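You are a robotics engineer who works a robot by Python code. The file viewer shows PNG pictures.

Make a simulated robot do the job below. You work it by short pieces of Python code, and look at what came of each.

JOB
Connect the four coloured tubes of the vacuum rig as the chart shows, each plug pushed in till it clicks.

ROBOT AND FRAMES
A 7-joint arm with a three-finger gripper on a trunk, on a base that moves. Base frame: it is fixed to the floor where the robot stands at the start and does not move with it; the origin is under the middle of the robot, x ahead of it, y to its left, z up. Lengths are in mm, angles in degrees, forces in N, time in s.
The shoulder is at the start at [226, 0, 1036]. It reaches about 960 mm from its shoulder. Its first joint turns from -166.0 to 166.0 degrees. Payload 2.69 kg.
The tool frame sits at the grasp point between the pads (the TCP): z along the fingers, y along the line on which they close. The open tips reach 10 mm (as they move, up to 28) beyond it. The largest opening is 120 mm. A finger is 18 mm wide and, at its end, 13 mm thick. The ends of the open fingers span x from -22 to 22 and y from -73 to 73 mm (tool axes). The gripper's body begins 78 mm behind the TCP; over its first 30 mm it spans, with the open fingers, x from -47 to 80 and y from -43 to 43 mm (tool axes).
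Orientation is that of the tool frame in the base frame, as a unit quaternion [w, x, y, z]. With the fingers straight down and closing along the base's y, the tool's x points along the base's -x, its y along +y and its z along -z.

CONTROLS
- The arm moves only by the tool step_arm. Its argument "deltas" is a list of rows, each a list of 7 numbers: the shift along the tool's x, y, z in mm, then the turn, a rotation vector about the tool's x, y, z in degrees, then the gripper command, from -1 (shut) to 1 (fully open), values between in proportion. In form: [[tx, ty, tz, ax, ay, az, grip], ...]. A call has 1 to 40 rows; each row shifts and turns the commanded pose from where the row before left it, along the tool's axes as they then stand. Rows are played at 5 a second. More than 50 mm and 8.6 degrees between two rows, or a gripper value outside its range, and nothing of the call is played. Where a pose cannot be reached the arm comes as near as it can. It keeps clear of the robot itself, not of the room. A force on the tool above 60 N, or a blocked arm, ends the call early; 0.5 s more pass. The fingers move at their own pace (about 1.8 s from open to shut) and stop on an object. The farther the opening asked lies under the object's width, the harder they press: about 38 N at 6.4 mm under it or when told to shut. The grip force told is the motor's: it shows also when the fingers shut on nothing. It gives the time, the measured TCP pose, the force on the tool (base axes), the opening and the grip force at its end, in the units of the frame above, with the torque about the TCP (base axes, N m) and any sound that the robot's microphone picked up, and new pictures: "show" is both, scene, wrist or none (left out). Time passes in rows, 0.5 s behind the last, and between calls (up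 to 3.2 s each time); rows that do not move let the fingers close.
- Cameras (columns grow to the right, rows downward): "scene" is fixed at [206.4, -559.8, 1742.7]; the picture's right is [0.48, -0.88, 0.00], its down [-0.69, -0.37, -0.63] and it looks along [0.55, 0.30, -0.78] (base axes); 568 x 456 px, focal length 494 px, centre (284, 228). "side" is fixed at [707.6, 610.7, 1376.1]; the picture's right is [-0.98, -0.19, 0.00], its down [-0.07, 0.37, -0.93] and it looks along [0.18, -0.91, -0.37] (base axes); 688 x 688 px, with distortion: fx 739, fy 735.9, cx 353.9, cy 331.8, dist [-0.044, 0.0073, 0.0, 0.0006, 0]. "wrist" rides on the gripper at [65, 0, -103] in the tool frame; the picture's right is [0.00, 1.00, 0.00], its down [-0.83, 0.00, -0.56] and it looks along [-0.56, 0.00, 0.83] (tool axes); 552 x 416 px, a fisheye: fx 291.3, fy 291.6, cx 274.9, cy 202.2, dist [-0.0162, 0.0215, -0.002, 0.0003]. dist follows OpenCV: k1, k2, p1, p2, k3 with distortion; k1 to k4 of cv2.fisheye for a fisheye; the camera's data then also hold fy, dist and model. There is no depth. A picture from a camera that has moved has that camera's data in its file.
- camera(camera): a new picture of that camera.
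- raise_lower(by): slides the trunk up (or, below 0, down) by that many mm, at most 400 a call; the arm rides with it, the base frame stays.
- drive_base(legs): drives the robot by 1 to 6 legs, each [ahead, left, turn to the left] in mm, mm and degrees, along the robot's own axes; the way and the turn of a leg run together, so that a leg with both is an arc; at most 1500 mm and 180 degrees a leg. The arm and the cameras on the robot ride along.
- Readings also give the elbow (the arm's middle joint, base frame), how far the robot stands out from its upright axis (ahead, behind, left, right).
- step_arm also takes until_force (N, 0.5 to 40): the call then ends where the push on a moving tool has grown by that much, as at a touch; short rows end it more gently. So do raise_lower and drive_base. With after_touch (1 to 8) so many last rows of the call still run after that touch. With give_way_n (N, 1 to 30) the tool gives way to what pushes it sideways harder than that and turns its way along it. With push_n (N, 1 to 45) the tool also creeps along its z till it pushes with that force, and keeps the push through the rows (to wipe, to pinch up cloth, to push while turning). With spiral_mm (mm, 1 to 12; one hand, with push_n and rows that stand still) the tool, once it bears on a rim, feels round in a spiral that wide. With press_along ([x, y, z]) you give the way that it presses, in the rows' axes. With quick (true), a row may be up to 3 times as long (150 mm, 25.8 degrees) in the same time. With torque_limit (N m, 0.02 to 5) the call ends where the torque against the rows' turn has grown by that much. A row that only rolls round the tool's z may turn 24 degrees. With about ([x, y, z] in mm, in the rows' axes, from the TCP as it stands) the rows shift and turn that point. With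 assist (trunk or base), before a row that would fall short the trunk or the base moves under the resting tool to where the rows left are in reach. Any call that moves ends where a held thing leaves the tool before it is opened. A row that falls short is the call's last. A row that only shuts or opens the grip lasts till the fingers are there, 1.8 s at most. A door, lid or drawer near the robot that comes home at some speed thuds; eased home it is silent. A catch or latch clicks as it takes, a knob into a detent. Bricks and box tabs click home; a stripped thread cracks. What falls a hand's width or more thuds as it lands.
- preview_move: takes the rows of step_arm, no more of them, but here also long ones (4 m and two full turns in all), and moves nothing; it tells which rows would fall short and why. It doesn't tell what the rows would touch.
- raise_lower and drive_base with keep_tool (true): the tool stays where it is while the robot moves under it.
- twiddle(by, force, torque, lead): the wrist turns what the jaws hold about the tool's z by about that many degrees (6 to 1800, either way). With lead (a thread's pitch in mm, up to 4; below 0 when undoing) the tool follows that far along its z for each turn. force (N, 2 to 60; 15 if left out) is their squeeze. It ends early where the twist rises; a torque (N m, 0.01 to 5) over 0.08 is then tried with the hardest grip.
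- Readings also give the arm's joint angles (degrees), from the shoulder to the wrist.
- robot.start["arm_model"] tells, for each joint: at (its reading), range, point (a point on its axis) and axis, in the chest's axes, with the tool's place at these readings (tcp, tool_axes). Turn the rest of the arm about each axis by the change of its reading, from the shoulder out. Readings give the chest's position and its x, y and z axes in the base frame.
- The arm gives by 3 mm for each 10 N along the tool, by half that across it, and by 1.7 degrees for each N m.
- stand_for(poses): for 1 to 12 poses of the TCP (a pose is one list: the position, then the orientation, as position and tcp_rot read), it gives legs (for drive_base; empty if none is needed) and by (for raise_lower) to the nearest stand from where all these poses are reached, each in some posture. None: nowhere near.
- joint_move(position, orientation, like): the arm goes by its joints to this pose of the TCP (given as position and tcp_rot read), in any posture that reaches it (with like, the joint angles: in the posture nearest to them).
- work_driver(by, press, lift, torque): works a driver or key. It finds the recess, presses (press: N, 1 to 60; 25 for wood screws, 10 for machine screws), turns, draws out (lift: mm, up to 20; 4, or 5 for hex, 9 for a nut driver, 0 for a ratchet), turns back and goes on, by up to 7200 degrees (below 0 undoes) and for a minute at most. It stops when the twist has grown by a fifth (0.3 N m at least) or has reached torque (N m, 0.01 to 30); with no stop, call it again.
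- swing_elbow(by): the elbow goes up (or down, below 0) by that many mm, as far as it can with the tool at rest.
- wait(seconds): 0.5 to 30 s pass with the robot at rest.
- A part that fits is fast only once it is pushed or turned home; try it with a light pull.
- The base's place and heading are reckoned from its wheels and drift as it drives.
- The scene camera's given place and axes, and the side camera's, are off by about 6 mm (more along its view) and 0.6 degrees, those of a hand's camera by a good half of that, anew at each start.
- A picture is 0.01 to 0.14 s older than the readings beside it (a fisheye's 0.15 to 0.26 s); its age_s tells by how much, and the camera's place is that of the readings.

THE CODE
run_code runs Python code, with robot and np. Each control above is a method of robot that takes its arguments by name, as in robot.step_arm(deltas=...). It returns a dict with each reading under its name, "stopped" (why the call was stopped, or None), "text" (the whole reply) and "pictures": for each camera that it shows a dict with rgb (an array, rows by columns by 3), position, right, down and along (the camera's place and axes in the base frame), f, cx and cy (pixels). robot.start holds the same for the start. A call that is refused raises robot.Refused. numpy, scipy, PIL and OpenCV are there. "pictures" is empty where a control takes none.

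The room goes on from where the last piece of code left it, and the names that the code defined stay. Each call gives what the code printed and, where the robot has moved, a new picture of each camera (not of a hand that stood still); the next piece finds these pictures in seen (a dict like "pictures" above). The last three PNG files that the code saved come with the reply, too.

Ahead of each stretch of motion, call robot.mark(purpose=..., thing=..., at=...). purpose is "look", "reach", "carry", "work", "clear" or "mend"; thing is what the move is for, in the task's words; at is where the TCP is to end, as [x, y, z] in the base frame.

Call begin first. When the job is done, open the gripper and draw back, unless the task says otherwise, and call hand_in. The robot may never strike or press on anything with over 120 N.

Request:
begin()

```text
The code runs in /workdir/runs/start0.
clock: 0.0
position: [611.2, 192.9, 1000.0]
tcp_rot: [-0.001, 0.0, 1.0, 0.001]
ft_force: [0.3, -0.1, 0.0]
moment: [-0.02, -0.03, 0.03]
opening: 119.7
grip_force: 0.0
joint angles: [-80.2, 96.1, 63.7, 109.2, 74.7, 112.4, 146.5]
elbow: [319.6, 346.6, 1089.4]
trunk travel left (down, up): [-613.0, 0.0]
robot x, y, heading: [2.0, -1.5, -0.1]
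stands out: [662.0, 306.0, 411.0, 306.0]
chest position: [125.4, 0.4, 1036.7]
chest axes: [[1.0, 0.0, 0.0], [0.0, 1.0, 0.0], [0.0, 0.0, 1.0]]
at 0 s; pictures: scene, wrist, side
```

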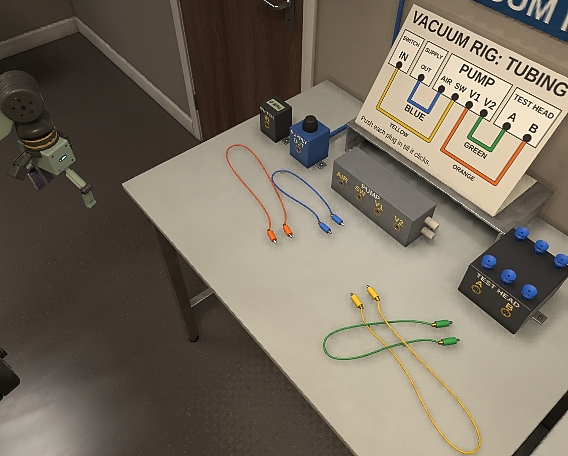

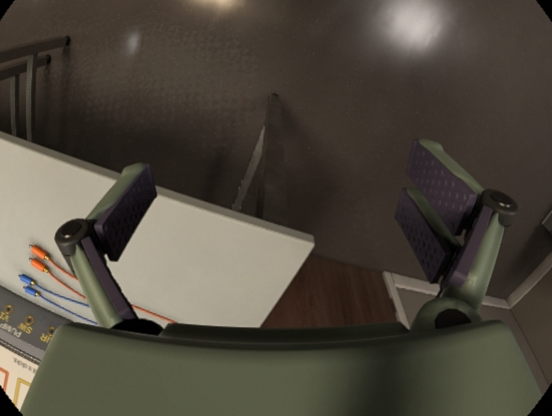

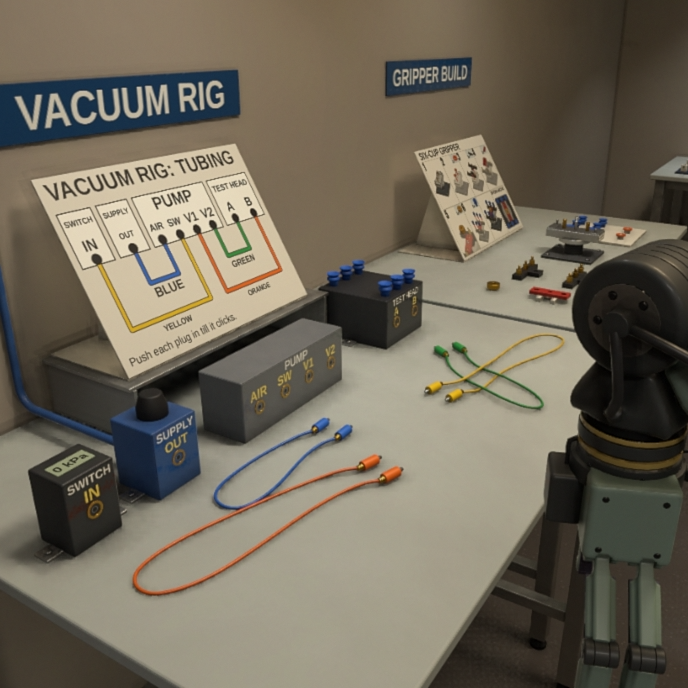

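```python
import numpy as np, cv2, os
from PIL import Image
print(os.getcwd())
S=robot.start
print(S.keys())
for k,v in S.items():
    if k not in('pictures','text'): print(k,v)
for n,p in S['pictures'].items():
    print(n,{k:(v if k!='rgb' else v.shape) for k,v in p.items()})
def crop(p,box,scale,name,grid=True):
    rgb=p['rgb'] if isinstance(p,dict) else p
    x0,y0,x1,y1=box
    im=cv2.resize(np.ascontiguousarray(rgb[y0:y1,x0:x1]).astype(np.uint8),None,fx=scale,fy=scale,interpolation=cv2.INTER_CUBIC)
    if grid:
        step=10 if scale>=6 else (20 if scale>=3 else 50)
        for x in range((x0//step+1)*step,x1,step):
            X=int((x-x0+0.5)*scale); cv2.line(im,(X,0),(X,8),(255,255,0),1); cv2.putText(im,str(x),(X-12,20),0,0.35,(255,255,0),1)
        for y in range((y0//step+1)*step,y1,step):
            Y=int((y-y0+0.5)*scale); cv2.line(im,(0,Y),(8,Y),(255,255,0),1); cv2.putText(im,str(y),(10,Y+4),0,0.35,(255,255,0),1)
    Image.fromarray(im).save(name)
P0=S['pictures']
crop(P0['scene'],(200,0,568,260),3,'a.png')
crop(P0['side'],(0,130,450,620),2.4,'b.png')
crop(P0['scene'],(290,200,568,456),4,'c.png')
```

```text
/workdir/runs/start0
dict_keys(['stopped', 'text', 'clock', 'position', 'tcp_rot', 'ft_force', 'moment', 'opening', 'grip_force', 'joint angles', 'elbow', 'trunk travel left (down, up)', 'robot x, y, heading', 'stands out', 'chest position', 'chest axes', 'pictures', 'arm_model'])
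stopped None
clock 0.0
position [611.2, 192.9, 1000.0]
tcp_rot [-0.001, 0.0, 1.0, 0.001]
ft_force [0.3, -0.1, 0.0]
moment [-0.02, -0.03, 0.03]
opening 119.7
grip_force 0.0
joint angles [-80.2, 96.1, 63.7, 109.2, 74.7, 112.4, 146.5]
elbow [319.6, 346.6, 1089.4]
trunk travel left (down, up) [-613.0, 0.0]
robot x, y, heading [2.0, -1.5, -0.1]
stands out [662.0, 306.0, 411.0, 306.0]
chest position [125.4, 0.4, 1036.7]
chest axes [[1.0, 0.0, 0.0], [0.0, 1.0, 0.0], [0.0, 0.0, 1.0]]
arm_model {'at': [-80.18, 96.06, 63.71, 109.2, 74.66, 112.41, 146.5], 'range': [[-164.0, 164.0], [-66.0, 124.0], [-147.0, 147.0], [2.0, 147.0], [-164.0, 164.0], [-115.0, 115.0], [-172.0, 172.0]], 'point': [[100.0, 0.0, 100.0], [100.0, 0.0, 0.0], [118.3, 105.8, 11.4], [191.9, 345.7, 53.6], [296.6, 317.3, 106.1], [485.3, 192.4, 199.4], [485.3, 192.4, 129.4]], 'axis': [[0.0, 0.0, -1.0], [0.9854, -0.1705, 0.0], [0.1696, 0.9798, 0.1056], [0.4526, 0.0178, -0.8915], [0.771, -0.5102, 0.3812], [0.5519, 0.8339, 0.0], [0.0, 0.0, -1.0]], 'slides': [False, False, False, False, False, False, False], 'tcp': [485.3, 192.4, -36.0], 'tool_axes': [[-1.0, -0.0001, 0.0], [-0.0001, 1.0, 0.0], [0.0, 0.0, -1.0]]}
scene {'position': array([ 206.4, -559.8, 1742.7]), 'right': array([ 0.4768, -0.879 ,  0.    ]), 'down': array([-0.6852, -0.3716, -0.6265]), 'along': array([ 0.5507,  0.2987, -0.7795]), 'f': 494.4, 'cx': 284.0, 'cy': 228.0, 'age_s': 0.038, 'rgb': (456, 568, 3)}
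wrist {'position': array([ 546.2,  191.4, 1103.8]), 'right': array([-0.0033,  1.    , -0.0011]), 'down': array([0.8314, 0.0034, 0.5556]), 'along': array([ 0.5556,  0.0009, -0.8314]), 'f': 291.3, 'cx': 274.9, 'cy': 202.2, 'fy': 291.6, 'dist': array([-0.0162,  0.0215, -0.002 ,  0.0003]), 'model': 'fisheye', 'age_s': 0.254, 'rgb': (416, 552, 3)}
side {'position': array([ 707.6,  610.7, 1376.1]), 'right': array([-0.9813, -0.1923,  0.    ]), 'down': array([-0.0716,  0.3655, -0.9281]), 'along': array([ 0.1785, -0.9107, -0.3724]), 'f': 739.0, 'cx': 353.9, 'cy': 331.8, 'fy': 735.9, 'dist': array([-0.044 ,  0.0073,  0.    ,  0.0006,  0.    ]), 'model': 'radial', 'age_s': 0.084, 'rgb': (688, 688, 3)}
at 0 s; pictures: a.png, b.png, c.png
```

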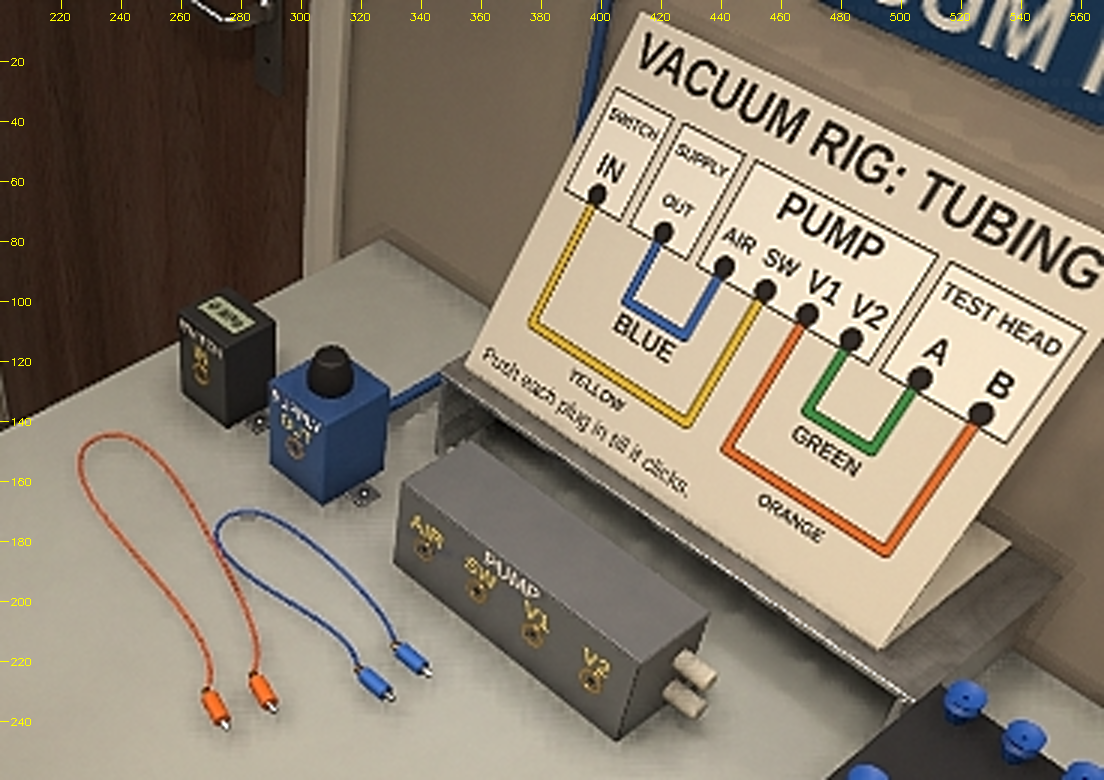

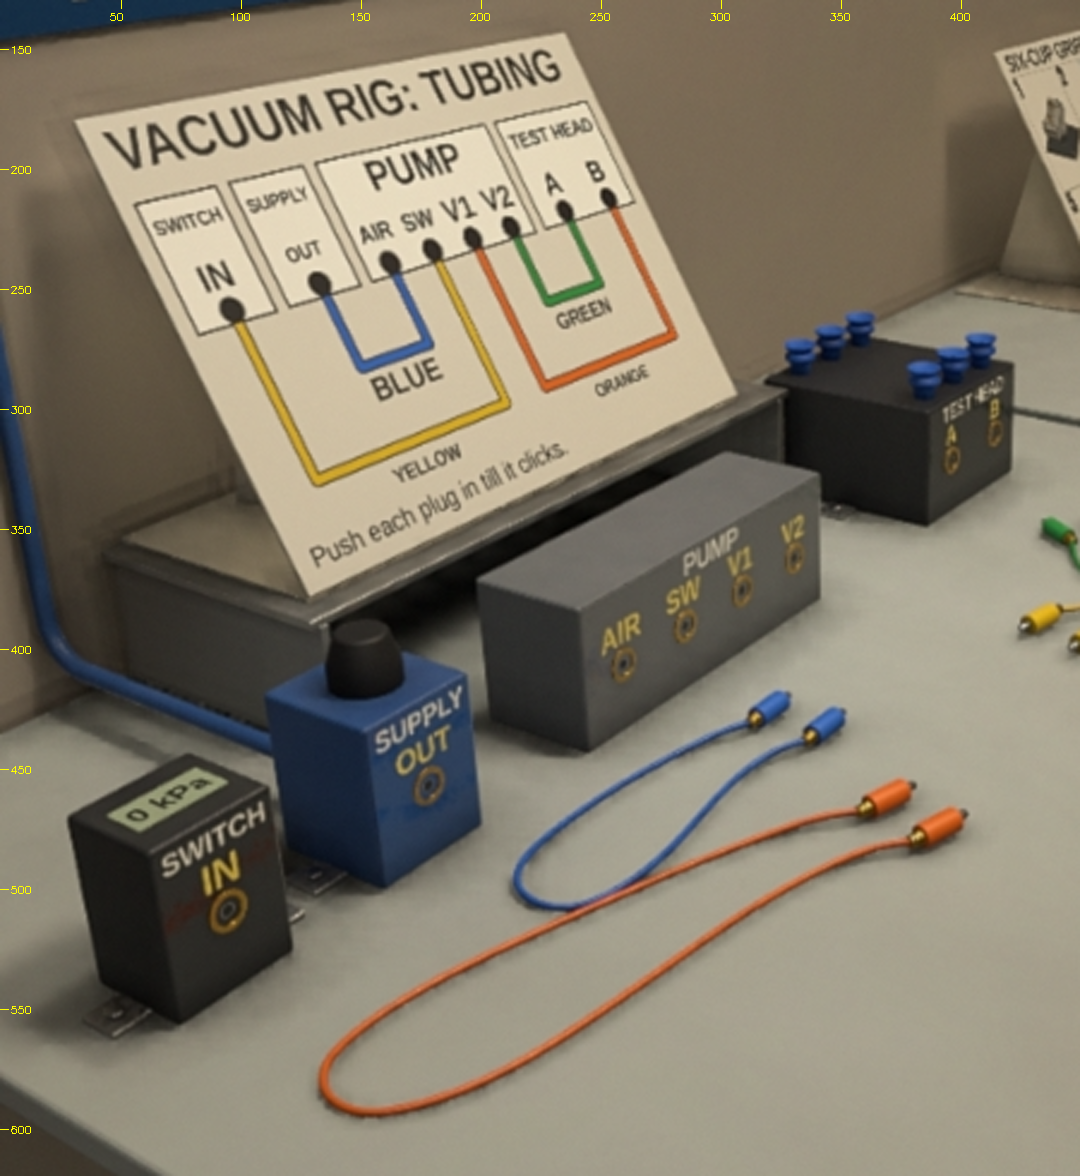

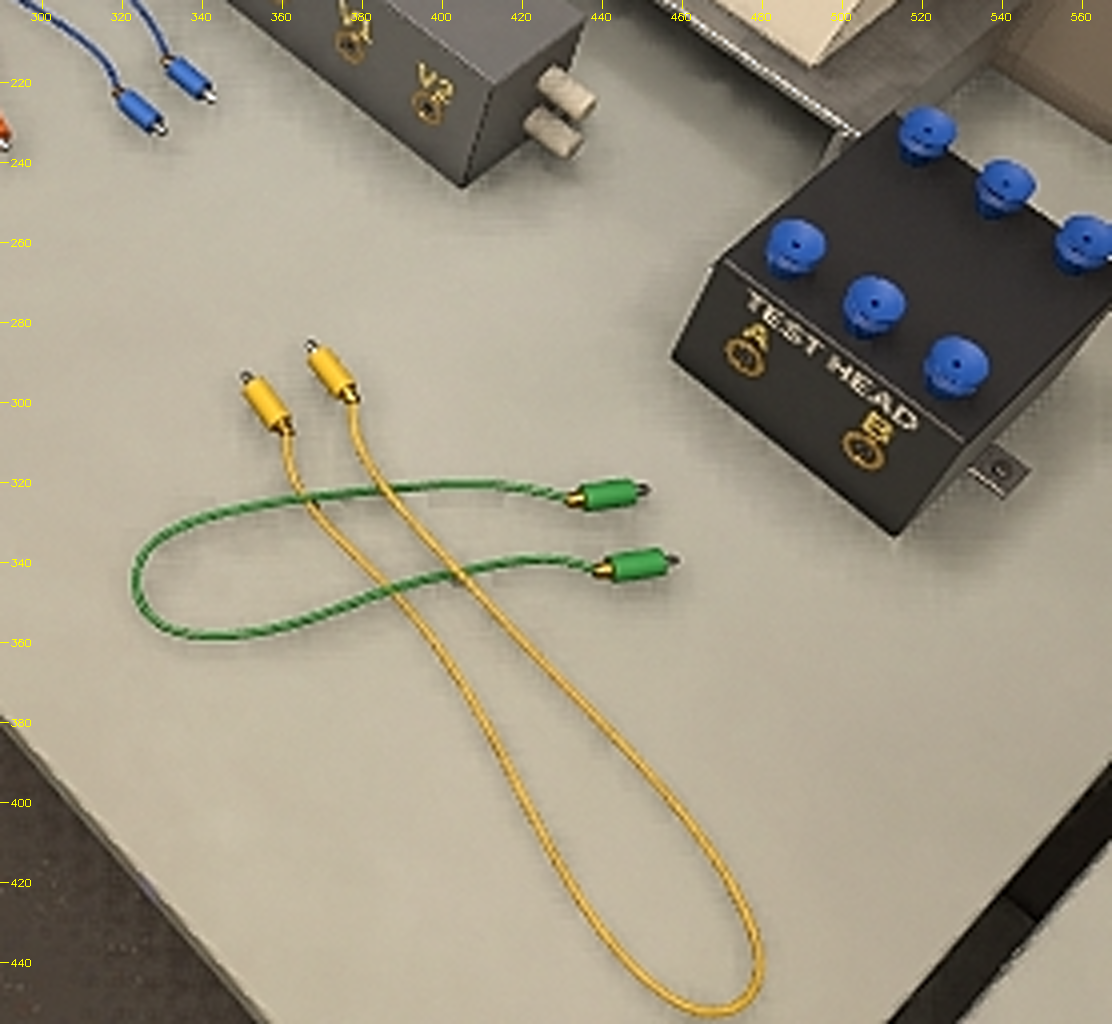

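```python
def avgpic(cam,n=8):
    acc=None
    for i in range(n):
        r=robot.camera(camera=cam)
        p=r['pictures'][cam]
        acc=p['rgb'].astype(float) if acc is None else acc+p['rgb']
    p=dict(p); p['rgb']=(acc/n+0.5).astype(np.uint8)
    return p,r
sc0,r=avgpic('scene'); sd0,r=avgpic('side')
print(r['text'])
crop(sc0,(250,90,420,255),7,'a.png')
crop(sd0,(180,310,420,500),5,'b.png')
crop(sd0,(370,260,570,430),6,'c.png')
```

```text
taken
at 0 s; pictures: a.png, b.png, c.png
```

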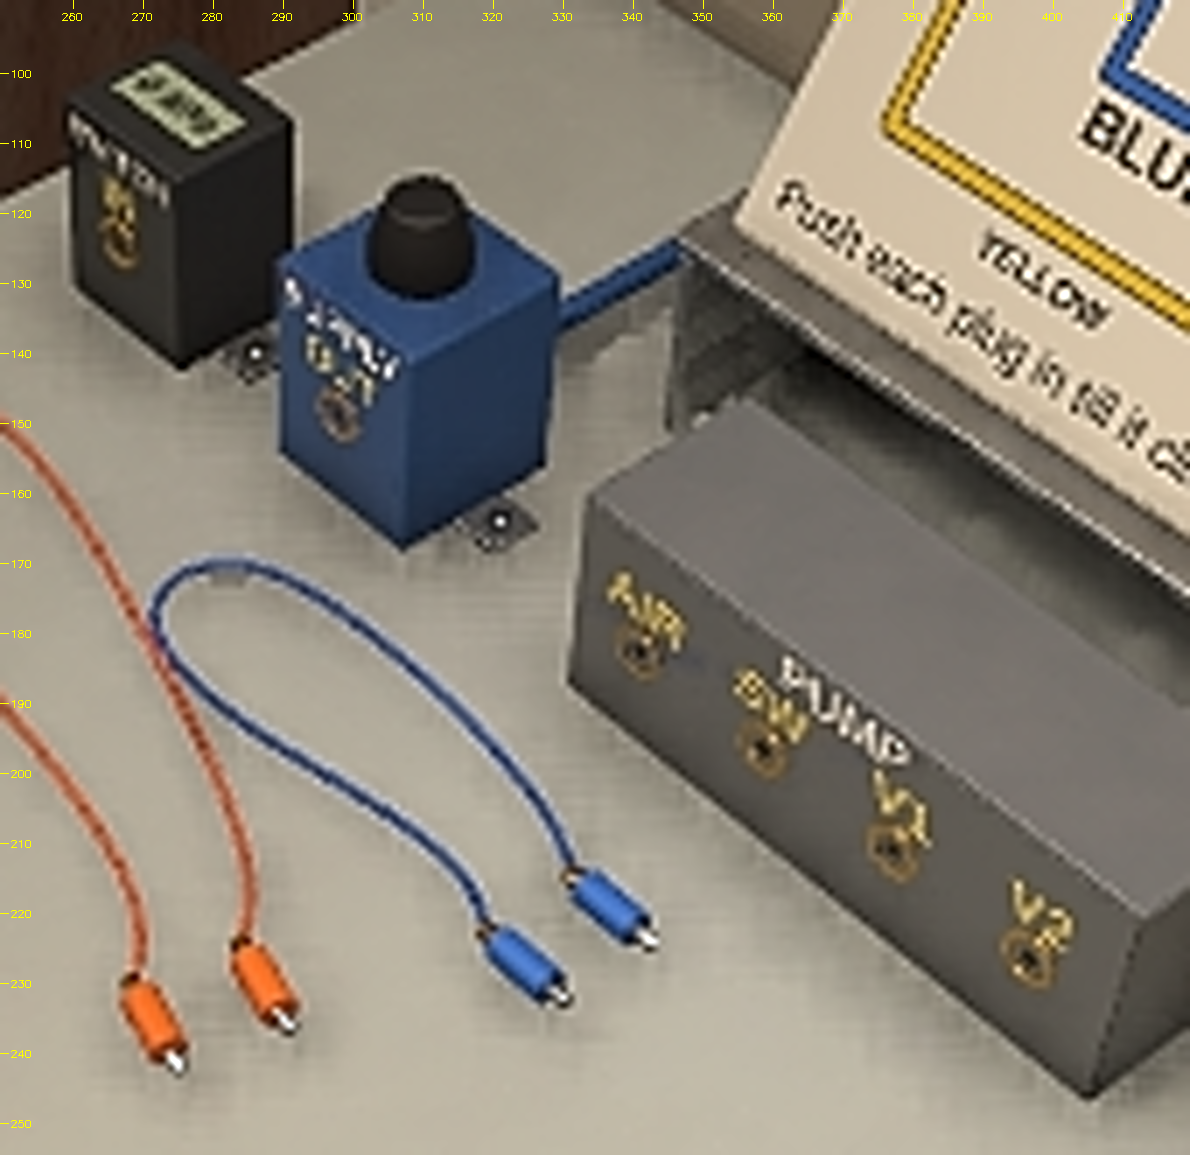

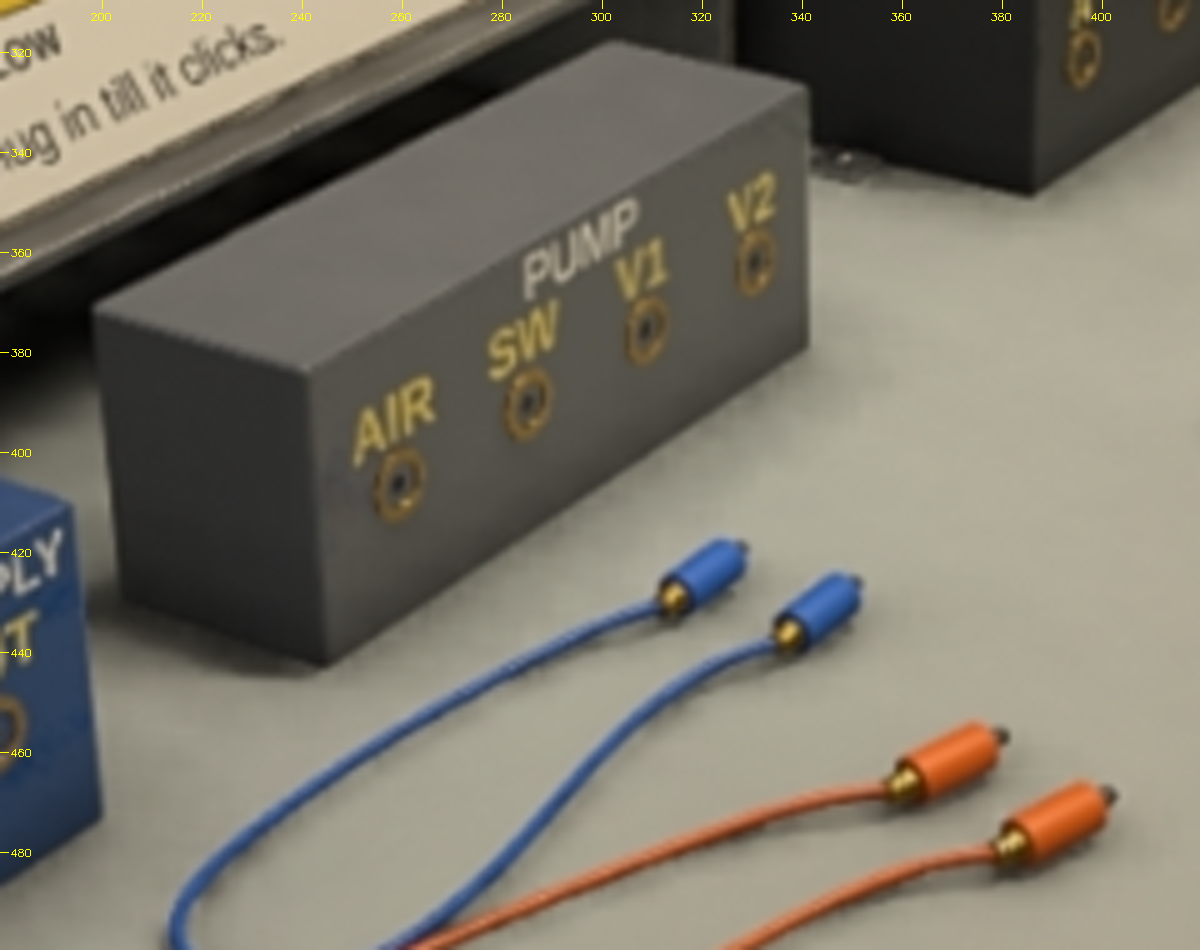

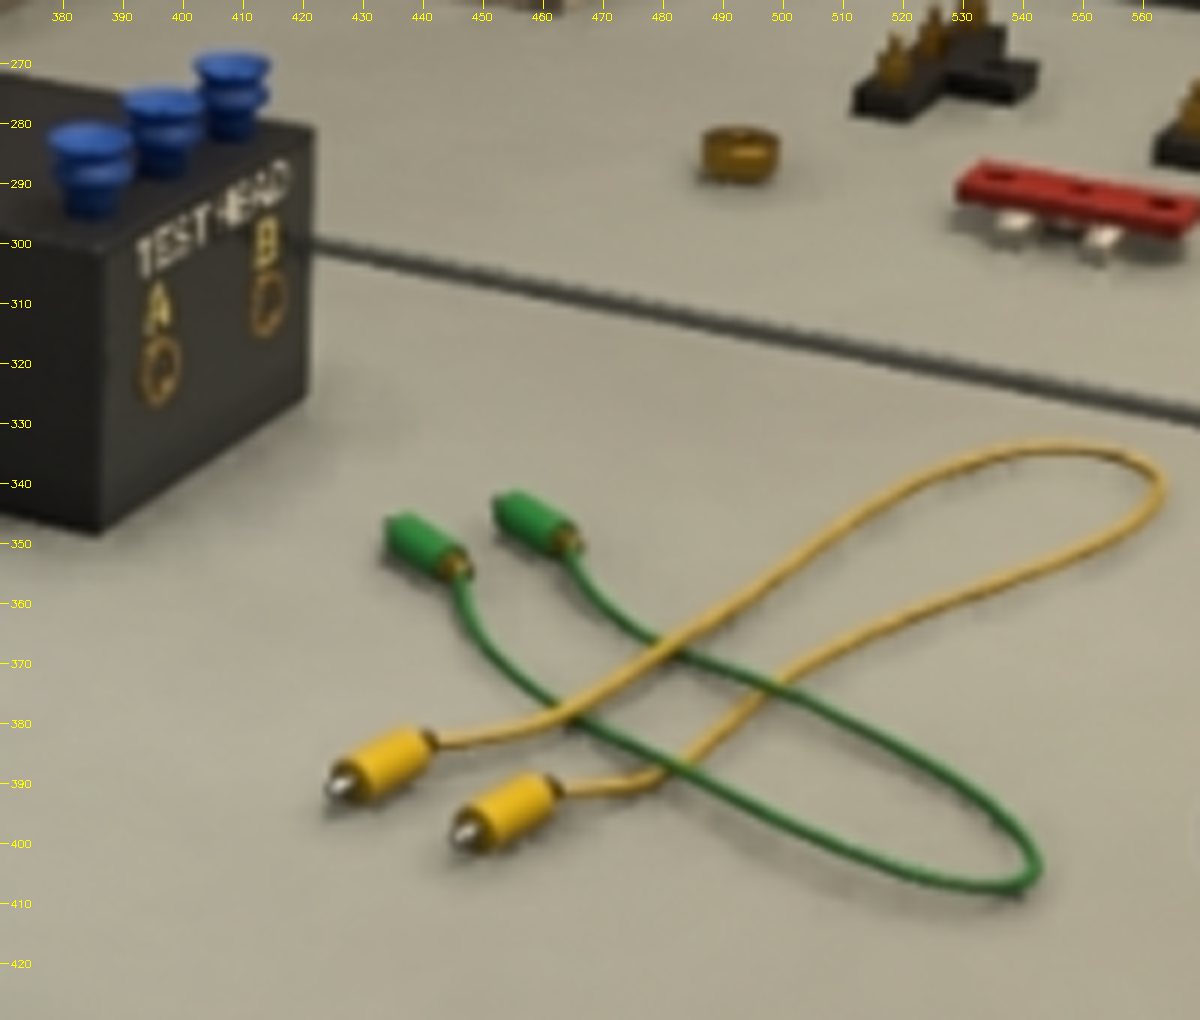

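```python
crop(sd0,(10,380,220,570),5.5,'a.png')
crop(sc0,(310,275,470,370),7,'b.png')
crop(sc0,(440,220,568,345),8,'c.png')
```

```text
at 0 s; pictures: a.png, b.png, c.png
```

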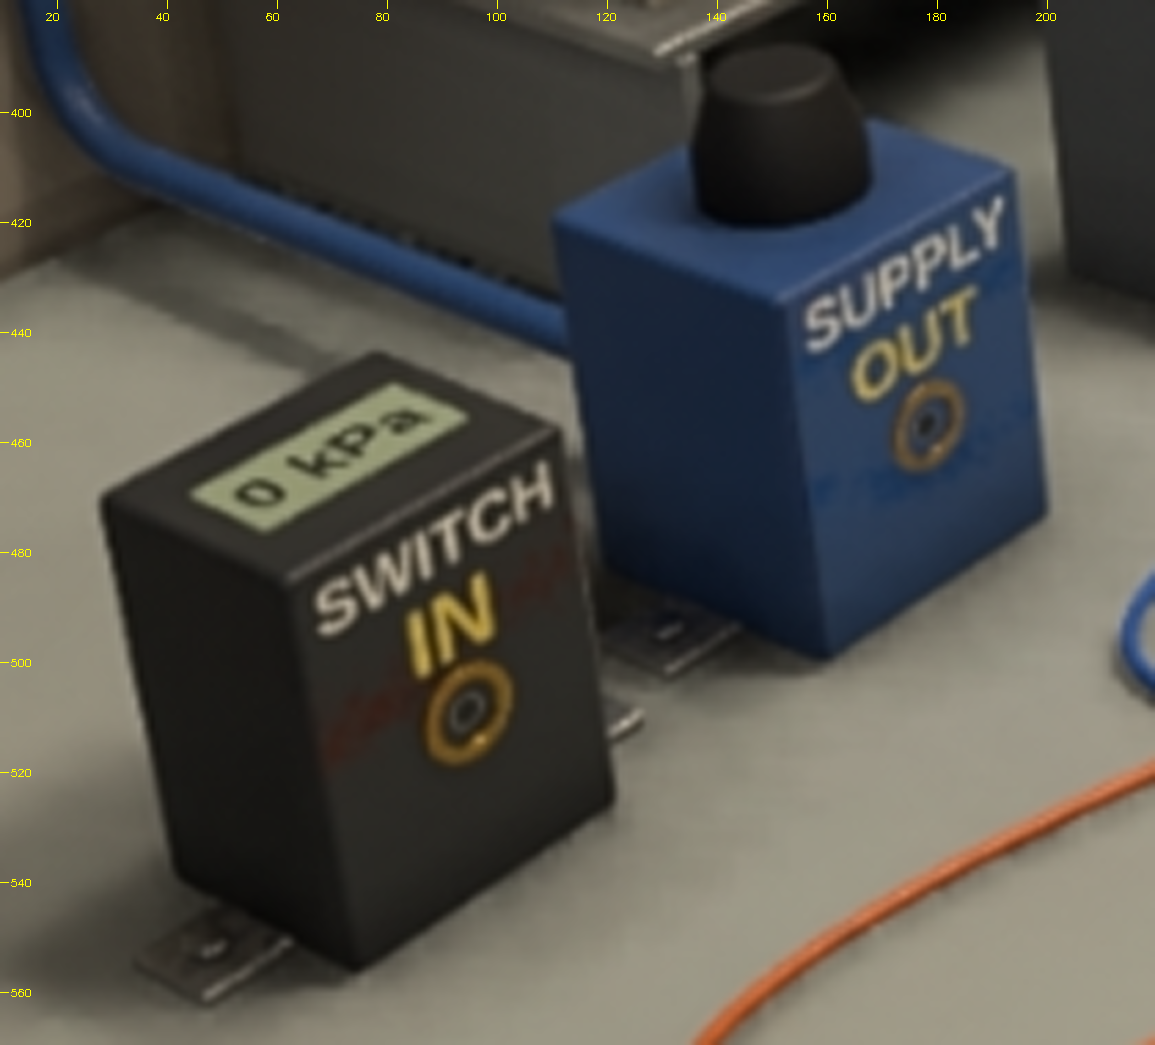

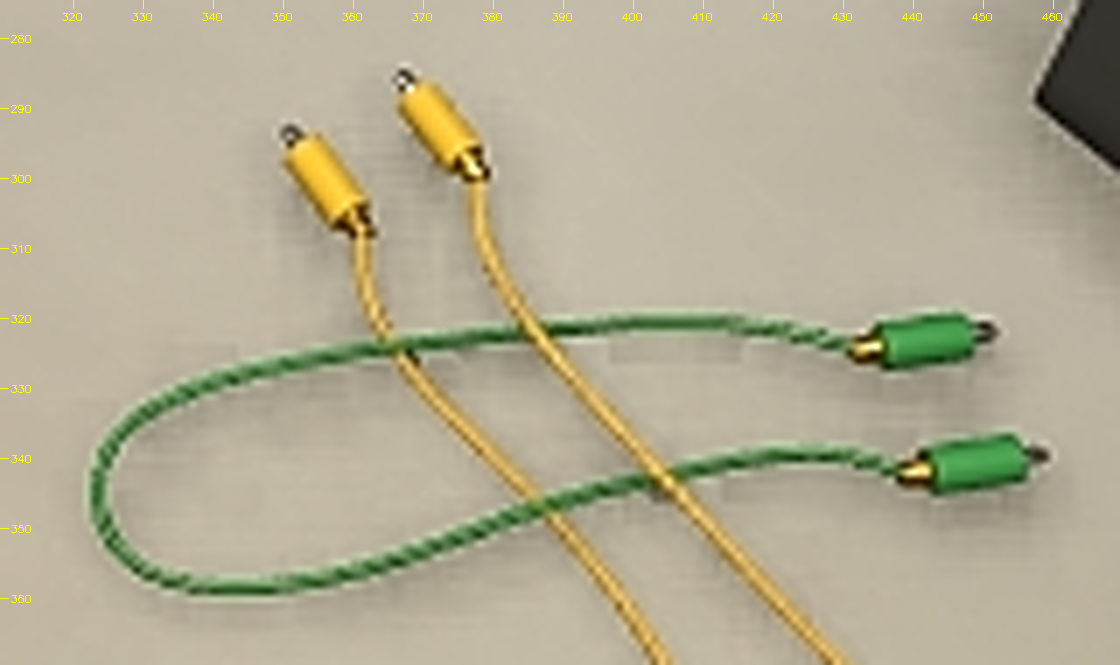

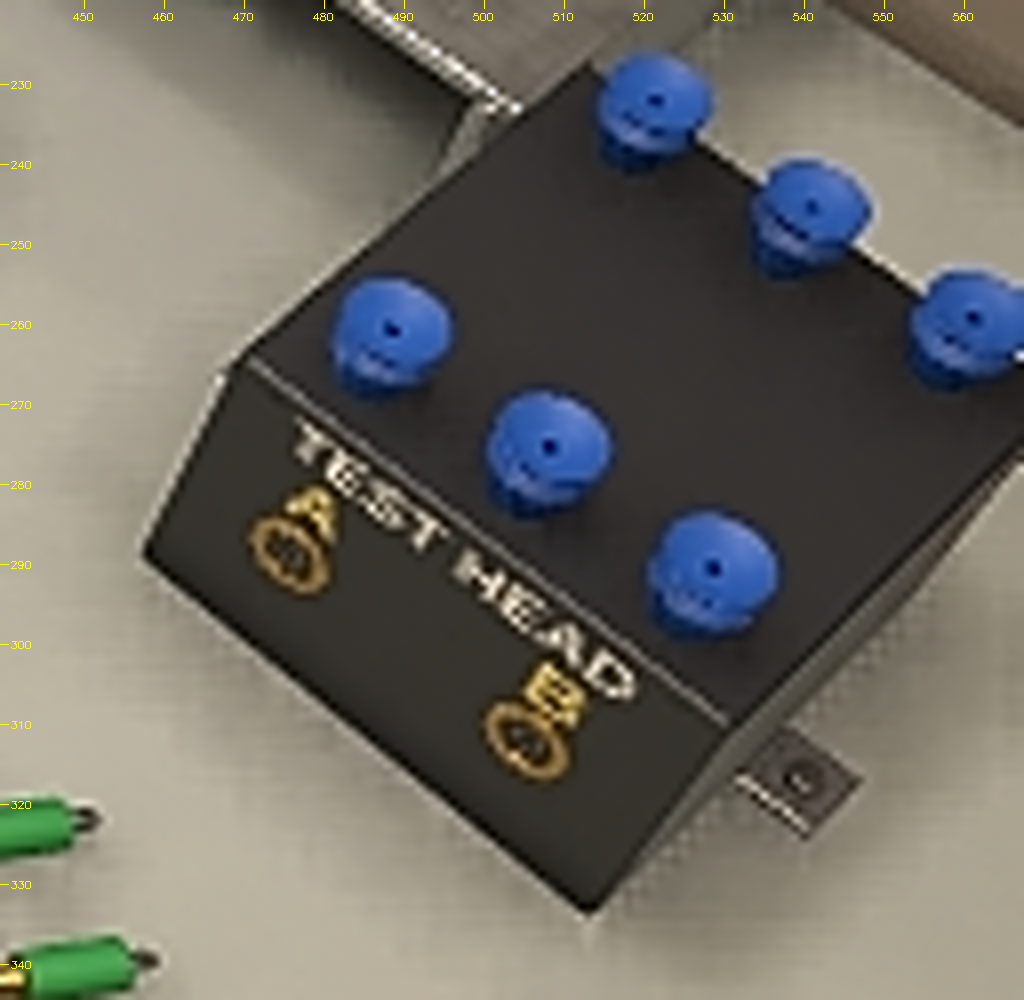

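```python
from scipy.spatial.transform import Rotation as Rot
from scipy.optimize import least_squares
np.set_printoptions(precision=1,suppress=True,linewidth=150)
def camR(p):
    M=np.array([p['right'],p['down'],p['along']],float).T
    U,_,Vt=np.linalg.svd(M); return U@Vt
def project(p,X):
    X=np.atleast_2d(np.array(X,float))
    c=(X-p['position'])@camR(p)
    fy=p.get('fy',p['f']); m=p.get('model')
    if m=='fisheye':
        r=np.hypot(c[:,0],c[:,1]); th=np.arctan2(r,c[:,2]); k=p['dist']
        td=th*(1+k[0]*th**2+k[1]*th**4+k[2]*th**6+k[3]*th**8)
        x=c[:,0]/np.maximum(r,1e-9)*td; y=c[:,1]/np.maximum(r,1e-9)*td
    else:
        x=c[:,0]/c[:,2]; y=c[:,1]/c[:,2]
        if m=='radial':
            k1,k2,p1,p2,k3=p['dist']; r2=x*x+y*y; s=1+k1*r2+k2*r2**2+k3*r2**3
            x,y=x*s+2*p1*x*y+p2*(r2+2*x*x), y*s+p1*(r2+2*y*y)+2*p2*x*y
    o=np.stack([p['f']*x+p['cx'],fy*y+p['cy']],1)
    return o[0] if len(o)==1 else o
def ray(p,uv):
    fy=p.get('fy',p['f']); m=p.get('model')
    x=(uv[0]-p['cx'])/p['f']; y=(uv[1]-p['cy'])/fy
    if m=='fisheye':
        td=np.hypot(x,y); th=td; k=p['dist']
        for i in range(30): th=td/(1+k[0]*th**2+k[1]*th**4+k[2]*th**6+k[3]*th**8)
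        d=np.array([np.sin(th)*x/max(td,1e-9),np.sin(th)*y/max(td,1e-9),np.cos(th)])
    else:
        if m=='radial':
            k1,k2,p1,p2,k3=p['dist']; x0,y0=x,y
            for i in range(30):
                r2=x*x+y*y; s=1+k1*r2+k2*r2**2+k3*r2**3
                x,y=(x0-(2*p1*x*y+p2*(r2+2*x*x)))/s,(y0-(p1*(r2+2*y*y)+2*p2*x*y))/s
        d=np.array([x,y,1.]); d/=np.linalg.norm(d)
    return camR(p)@d
def tri(obs):
    A=np.zeros((3,3)); b=np.zeros(3)
    for p,uv in obs:
        d=ray(p,uv); M=np.eye(3)-np.outer(d,d); A+=M; b+=M@p['position']
    X=np.linalg.solve(A,b)
    return X,[project(p,X)-uv for p,uv in obs]
def onz(p,uv,z):
    d=ray(p,uv); return p['position']+d*(z-p['position'][2])/d[2]
def px(box0,scale,X,Y): return np.array([box0[0]+X/scale-0.5,box0[1]+Y/scale-0.5])
a=lambda X,Y:px((250,90),7,X,Y); b=lambda X,Y:px((180,310),5,X,Y); c=lambda X,Y:px((370,260),6,X,Y)
d=lambda X,Y:px((10,380),5.5,X,Y); e=lambda X,Y:px((310,275),7,X,Y); f=lambda X,Y:px((440,220),8,X,Y)
corr={'IN':(a(121,245),d(468,713)),'OUT':(a(339,413),d(928,425)),'AIR':(a(641,651),b(399,484)),'SW':(a(763,749),b(528,404)),'V1':(a(892,851),b(647,330)),'V2':(a(1028,958),b(756,262)),
'A':(f(290,553),c(160,371)),'B':(f(528,740),c(268,303)),
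'pump_bl':(a(567,682),b(328,666)),'pump_br':(a(1088,1102),b(809,346)),'pump_tl':(a(587,495),b(309,373)),'pump_tr':(a(1143,918),b(808,88)),'pump_tlb':(a(745,397),b(94,311)),
'sup_bl':(a(279,452),d(826,660)),'sup_br':(a(403,552),d(1048,513)),'sup_tl':(a(281,259),d(779,303)),'sup_tr':(a(412,358),d(1015,170)),
'sw_bl':(a(74,287),d(358,972)),'sw_br':(a(181,371),d(614,802)),'sw_tl':(a(66,100),d(286,582)),'sw_tr':(a(177,178),d(558,428)),
'th_bl':(f(141,553),c(101,536)),'th_br':(f(590,915),c(309,396)),'th_tl':(f(247,355),c(103,250)),'th_tr':(f(733,725),c(315,128)),
'b1':(a(611,908),b(709,569)),'b2':(a(526,965),b(824,605)),'o1':(a(265,981),b(950,760)),'o2':(a(154,1020),b(1061,820)),
'b1tip':(a(655,944),b(745,546)),'b2tip':(a(568,1001),b(861,581)),'o1tip':(a(295,1029),b(1005,735)),'o2tip':(a(181,1069),b(1113,794)),
'b1end':(a(570,876),b(672,601)),'b2end':(a(485,930),b(787,636)),'o1end':(a(239,942),b(901,786)),'o2end':(a(132,978),b(1010,848)),
'y1':(e(437,124),c(385,763)),'y2':(e(324,179),c(508,810)),'y1tip':(e(400,75),c(333,790)),'y2tip':(e(287,129),c(459,838)),'y1end':(e(480,176),c(433,740)),'y2end':(e(364,233),c(558,787)),
'g1':(e(927,340),c(421,540)),'g2':(e(980,464),c(530,517)),'g1end':(e(854,350),c(459,571)),'g2end':(e(901,473),c(571,546))}
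T={}
for k,(u,v) in corr.items():
    X,res=tri([(sc0,u),(sd0,v)]); T[k]=X; print(k,X,res)
```

```text
IN [1123.1  -12.8  875.9] [array([ 1.1, -2.6]), array([4.7, 4.7])]
OUT [1074.3 -133.4  878.9] [array([ 1.1, -2.5]), array([3.9, 3.9])]
AIR [1015.1 -282.5  880.3] [array([ 1.3, -2.6]), array([3.5, 3.5])]
SW [ 992.6 -338.   880.8] [array([ 1.5, -2.7]), array([3.5, 3.4])]
V1 [ 970.2 -393.6  881.5] [array([ 1.5, -2.8]), array([3.4, 3.3])]
V2 [ 948.  -449.2  882.2] [array([ 1.6, -2.9]), array([3.3, 3.1])]
A [ 869.7 -649.4  882.9] [array([ 1.9, -3.1]), array([3. , 2.6])]
B [ 844.1 -715.2  883.3] [array([ 2. , -3.2]), array([2.9, 2.6])]
pump_bl [1028.3 -251.6  836.8] [array([ 1.3, -2.5]), array([3.6, 3.4])]
pump_br [ 937.8 -482.1  837.7] [array([ 1.6, -2.8]), array([3.2, 2.9])]
pump_tl [1028.4 -251.3  929.1] [array([ 1.3, -2.7]), array([3.6, 3.7])]
pump_tr [ 937.5 -480.8  931.4] [array([ 1.6, -2.9]), array([3.1, 3. ])]
pump_tlb [1101.6 -278.3  928.2] [array([ 1.3, -2.9]), array([3.7, 4. ])]
sup_bl [1089.1 -101.2  833.9] [array([ 1.2, -2.5]), array([4.3, 4.2])]
sup_br [1062.3 -168.2  834.5] [array([ 1.3, -2.6]), array([4. , 3.9])]
sup_tl [1089.8 -100.2  927.5] [array([ 1.1, -2.7]), array([4.2, 4.4])]
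sup_tr [1062.6 -167.2  928.7] [array([ 1.1, -2.6]), array([3.8, 3.9])]
sw_bl [1137.1   18.3  832.1] [array([ 1.1, -2.5]), array([4.8, 4.7])]
sw_br [1112.8  -44.6  832.5] [array([ 1.1, -2.4]), array([4.3, 4.2])]
sw_tl [1137.1   18.   925.1] [array([ 1.1, -3. ]), array([5.4, 5.6])]
sw_tr [1112.7  -43.9  926.9] [array([ 1. , -2.6]), array([4.3, 4.5])]
th_bl [ 882.9 -618.7  839.9] [array([ 1.7, -2.7]), array([2.8, 2.5])]
th_br [ 833.1 -748.1  839.6] [array([ 2. , -3.1]), array([2.9, 2.4])]
th_tl [ 884.1 -619.5  932. ] [array([ 1.7, -3. ]), array([2.8, 2.6])]
th_tr [ 834.5 -747.3  932.6] [array([ 2. , -3.3]), array([2.8, 2.5])]
b1 [ 931.8 -312.7  845.5] [array([ 1.5, -2.5]), array([3.5, 3.1])]
b2 [ 894.8 -298.4  846. ] [array([ 1.5, -2.4]), array([3.4, 2.9])]
o1 [ 846.  -225.2  845.6] [array([ 1.3, -1.9]), array([3.1, 2.5])]
o2 [ 812.9 -201.3  846.4] [array([ 1.2, -1.7]), array([3. , 2.3])]
b1tip [ 925.6 -331.9  843.8] [array([ 1.5, -2.4]), array([3.4, 3. ])]
b2tip [ 888.  -316.9  844.7] [array([ 1.4, -2.2]), array([3.2, 2.7])]
o1tip [ 833.9 -242.9  844.1] [array([ 1.3, -1.9]), array([3.1, 2.5])]
o2tip [ 801.1 -218.3  844.8] [array([ 1.4, -1.9]), array([3.3, 2.5])]
b1end [ 938.6 -294.2  844.6] [array([ 1.4, -2.4]), array([3.5, 3.1])]
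b2end [ 901.8 -279.7  845.7] [array([ 1.4, -2.3]), array([3.4, 2.9])]
o1end [ 856.4 -209.6  845.8] [array([ 1.3, -1.9]), array([3.1, 2.5])]
o2end [ 824.3 -186.1  846.5] [array([ 1.1, -1.5]), array([2.7, 2.1])]
y1 [ 782.  -462.8  847.8] [array([ 1.7, -2.5]), array([3.2, 2.5])]
y2 [ 747.7 -440.6  848.3] [array([ 1.7, -2.5]), array([3.3, 2.4])]
y1tip [ 794.  -446.2  846.5] [array([ 1.8, -2.6]), array([3.4, 2.6])]
y2tip [ 759.1 -423.8  847.2] [array([ 1.7, -2.5]), array([3.3, 2.5])]
y1end [ 771.  -480.9  847.5] [array([ 1.6, -2.4]), array([3. , 2.2])]
y2end [ 736.1 -458.1  847.9] [array([ 1.6, -2.3]), array([3. , 2.1])]
g1 [ 784.2 -614.8  847.7] [array([ 2.3, -3.4]), array([3.6, 2.8])]
g2 [ 753.3 -639.6  847.6] [array([ 2.3, -3.4]), array([3.6, 2.7])]
g1end [ 771.5 -597.3  846.3] [array([ 2.2, -3.3]), array([3.6, 2.8])]
g2end [ 740.  -620.9  847.2] [array([ 2.3, -3.3]), array([3.6, 2.6])]
at 0 s; pictures: none, as the robot has not moved
```

```python
n0=np.array([0.930,-0.367,0]); n0/=np.linalg.norm(n0); l0=np.array([-n0[1],n0[0],0])
O=T['SW'].copy(); O[2]=0
for k in ['IN','OUT','AIR','SW','V1','V2','A','B','b1','b2','o1','o2','y1','y2','g1','g2']:
    print(k,np.array([(T[k]-O)@n0,(T[k]-O)@l0,T[k][2]]))
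for uv in [(122,183),(200,276),(355,455),(325,81),(520,455),(567,392)]:
    X=onz(sc0,np.array(uv)+np.array([1.3,-2.3]),838); print(uv,X,(X-O)@n0,(X-O)@l0)
print('robot',-O@n0,-O@l0)
def topview(p,z,name,O=O,n=n0,l=l0,rng=(-480,260,-560,480),s=1.1,off=(0,0)):
    W=int((rng[3]-rng[2])*s); H=int((rng[1]-rng[0])*s)
    jj,ii=np.meshgrid(np.arange(W),np.arange(H))
    X=O+np.outer((rng[1]-ii/s).ravel(),n)+np.outer((rng[3]-jj/s).ravel(),l); X[:,2]=z
    uv=(project(p,X)-np.array(off)).astype(np.float32)
    im=cv2.remap(np.ascontiguousarray(p['rgb']),uv[:,0].reshape(H,W),uv[:,1].reshape(H,W),cv2.INTER_CUBIC)
    for v in range(int(np.ceil(rng[0]/100))*100,rng[1],100):
        y=int((rng[1]-v)*s); cv2.line(im,(0,y),(12,y),(255,255,0),1); cv2.putText(im,str(v),(14,y+4),0,0.4,(255,255,0),1)
    for v in range(int(np.ceil(rng[2]/100))*100,rng[3],100):
        x=int((rng[3]-v)*s); cv2.line(im,(x,0),(x,12),(255,255,0),1); cv2.putText(im,str(v),(x-12,24),0,0.4,(255,255,0),1)
    if name: Image.fromarray(im).save(name)
    return im
topview(sc0,841,'a.png',off=(1.5,-2.6))
crop(sd0,(200,470,320,540),8,'b.png')
crop(P0['wrist'],(0,0,552,416),2,'c.png')
```

```text
IN [  2.  350.5 875.9]
OUT [  0.9 220.3 878.9]
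AIR [  0.5  59.9 880.3]
SW [  0.    0.  880.8]
V1 [ -0.4 -59.9 881.5]
V2 [  -0.6 -119.8  882.2]
A [   0.  -334.7  882.9]
B [   0.3 -405.3  883.3]
b1 [-65.8   1.2 845.5]
b2 [-105.5    0.9  846. ]
o1 [-177.8   51.2  845.6]
o2 [-217.3   61.3  846.4]
y1 [-150.  -193.4  847.8]
y2 [-190.1 -185.3  848.3]
g1 [ -92.3 -333.9  847.7]
g2 [-111.9 -368.4  847.6]
(122, 183) [786.4 219.7 838. ] -396.54493815097976 443.12263429424945
(200, 276) [ 646.8 -115.3  838. ] -403.40536443394944 80.20194852007042
(355, 455) [ 469.1 -558.7  838. ] -405.91596170357224 -397.46801389396956
(325, 81) [1430.1  -45.3  838. ] 299.4793458446547 432.9041268015159
(520, 455) [ 604.4 -808.1  838. ] -188.5387633362026 -579.8025837219008
(567, 392) [ 758.5 -861.6  838. ] -25.518934606727612 -572.8993264374375
robot -1047.3587449017818 -49.92870219477712
at 0 s; pictures: a.png, b.png, c.png
```

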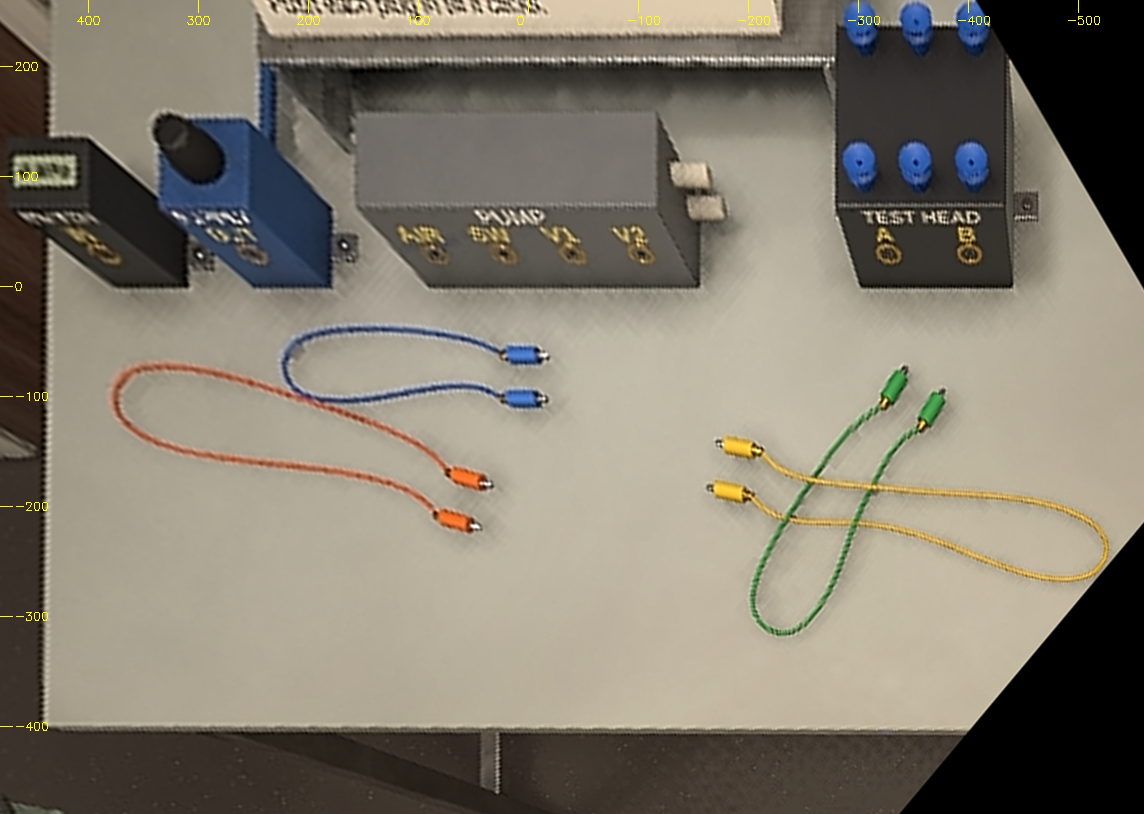

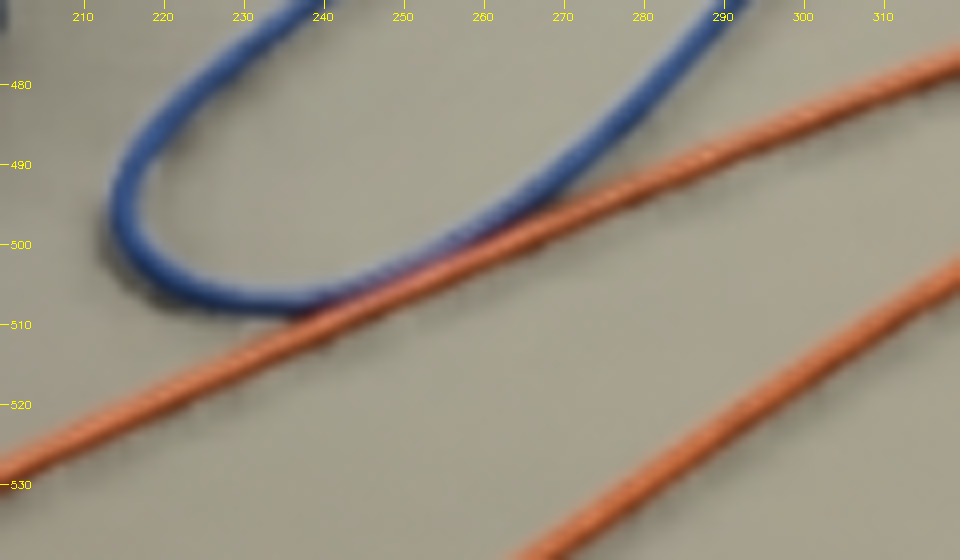

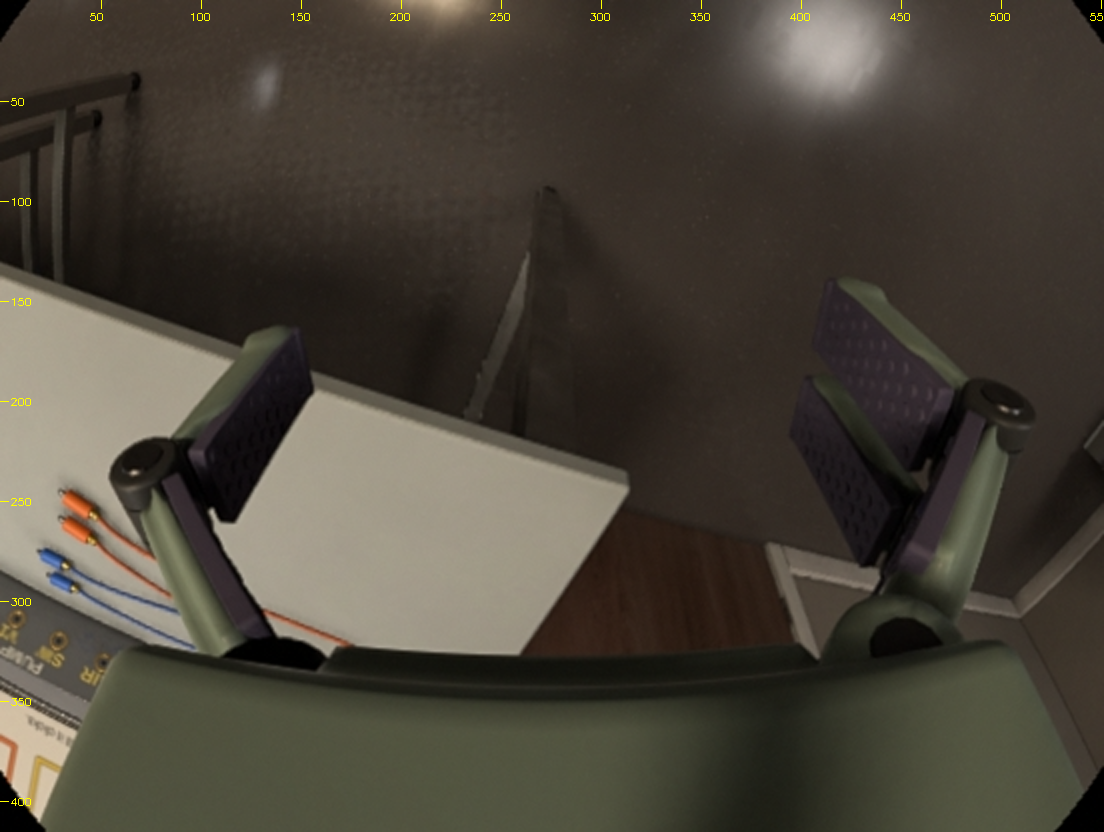

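```python
wr0,r=avgpic('wrist')
def Rh(h):
    # fingers down, -x_tool along heading h (deg)
    c,s=np.cos(np.radians(h)),np.sin(np.radians(h))
    return np.array([[-c,-s,0],[-s,c,0],[0,0,-1.]])
def quat(R):
    q=Rot.from_matrix(R).as_quat(); return [float(q[3]),float(q[0]),float(q[1]),float(q[2])]
def qR(q): return Rot.from_quat([q[1],q[2],q[3],q[0]]).as_matrix()
H0=np.degrees(np.arctan2(n0[1],n0[0])); print(H0)
poses=[]
for k,h in [('IN',180),('OUT',180),('AIR',180),('SW',0),('V1',180),('V2',0),('A',0),('B',180)]:
    poses.append([float(v) for v in T[k]-25*n0+[0,0,18]]+quat(Rh(H0+h)))
for k,h in [('o2',56),('y2',236),('g2',-54),('b1',71)]:
    poses.append([float(v) for v in T[k]+[0,0,18]]+quat(Rh(h)))
r=robot.stand_for(poses=poses); print(r['text'])
print(tri([(sc0,a(424,197)),(sd0,d(770,72))]))
print(tri([(sc0,f(392,329)),(sd0,c(91,137))]))
print(tri([(sc0,a(735,222)),(sd0,px((0,130),2.4,307,597))]))
```

```text
-21.53536487392295
legs: [[300.0, -225.0, 0.0]]
by: 0.0
(array([1110.4, -146.5,  959.1]), [array([ 1.1, -2.8]), array([4. , 4.4])])
(array([ 891. , -647. ,  956.7]), [array([ 2.3, -4. ]), array([3.5, 3.4])])
(array([1189.3, -236.7,  928.2]), [array([ 1.2, -3.2]), array([4.2, 4.7])])
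at 0 s; pictures: scene, wrist, side
```

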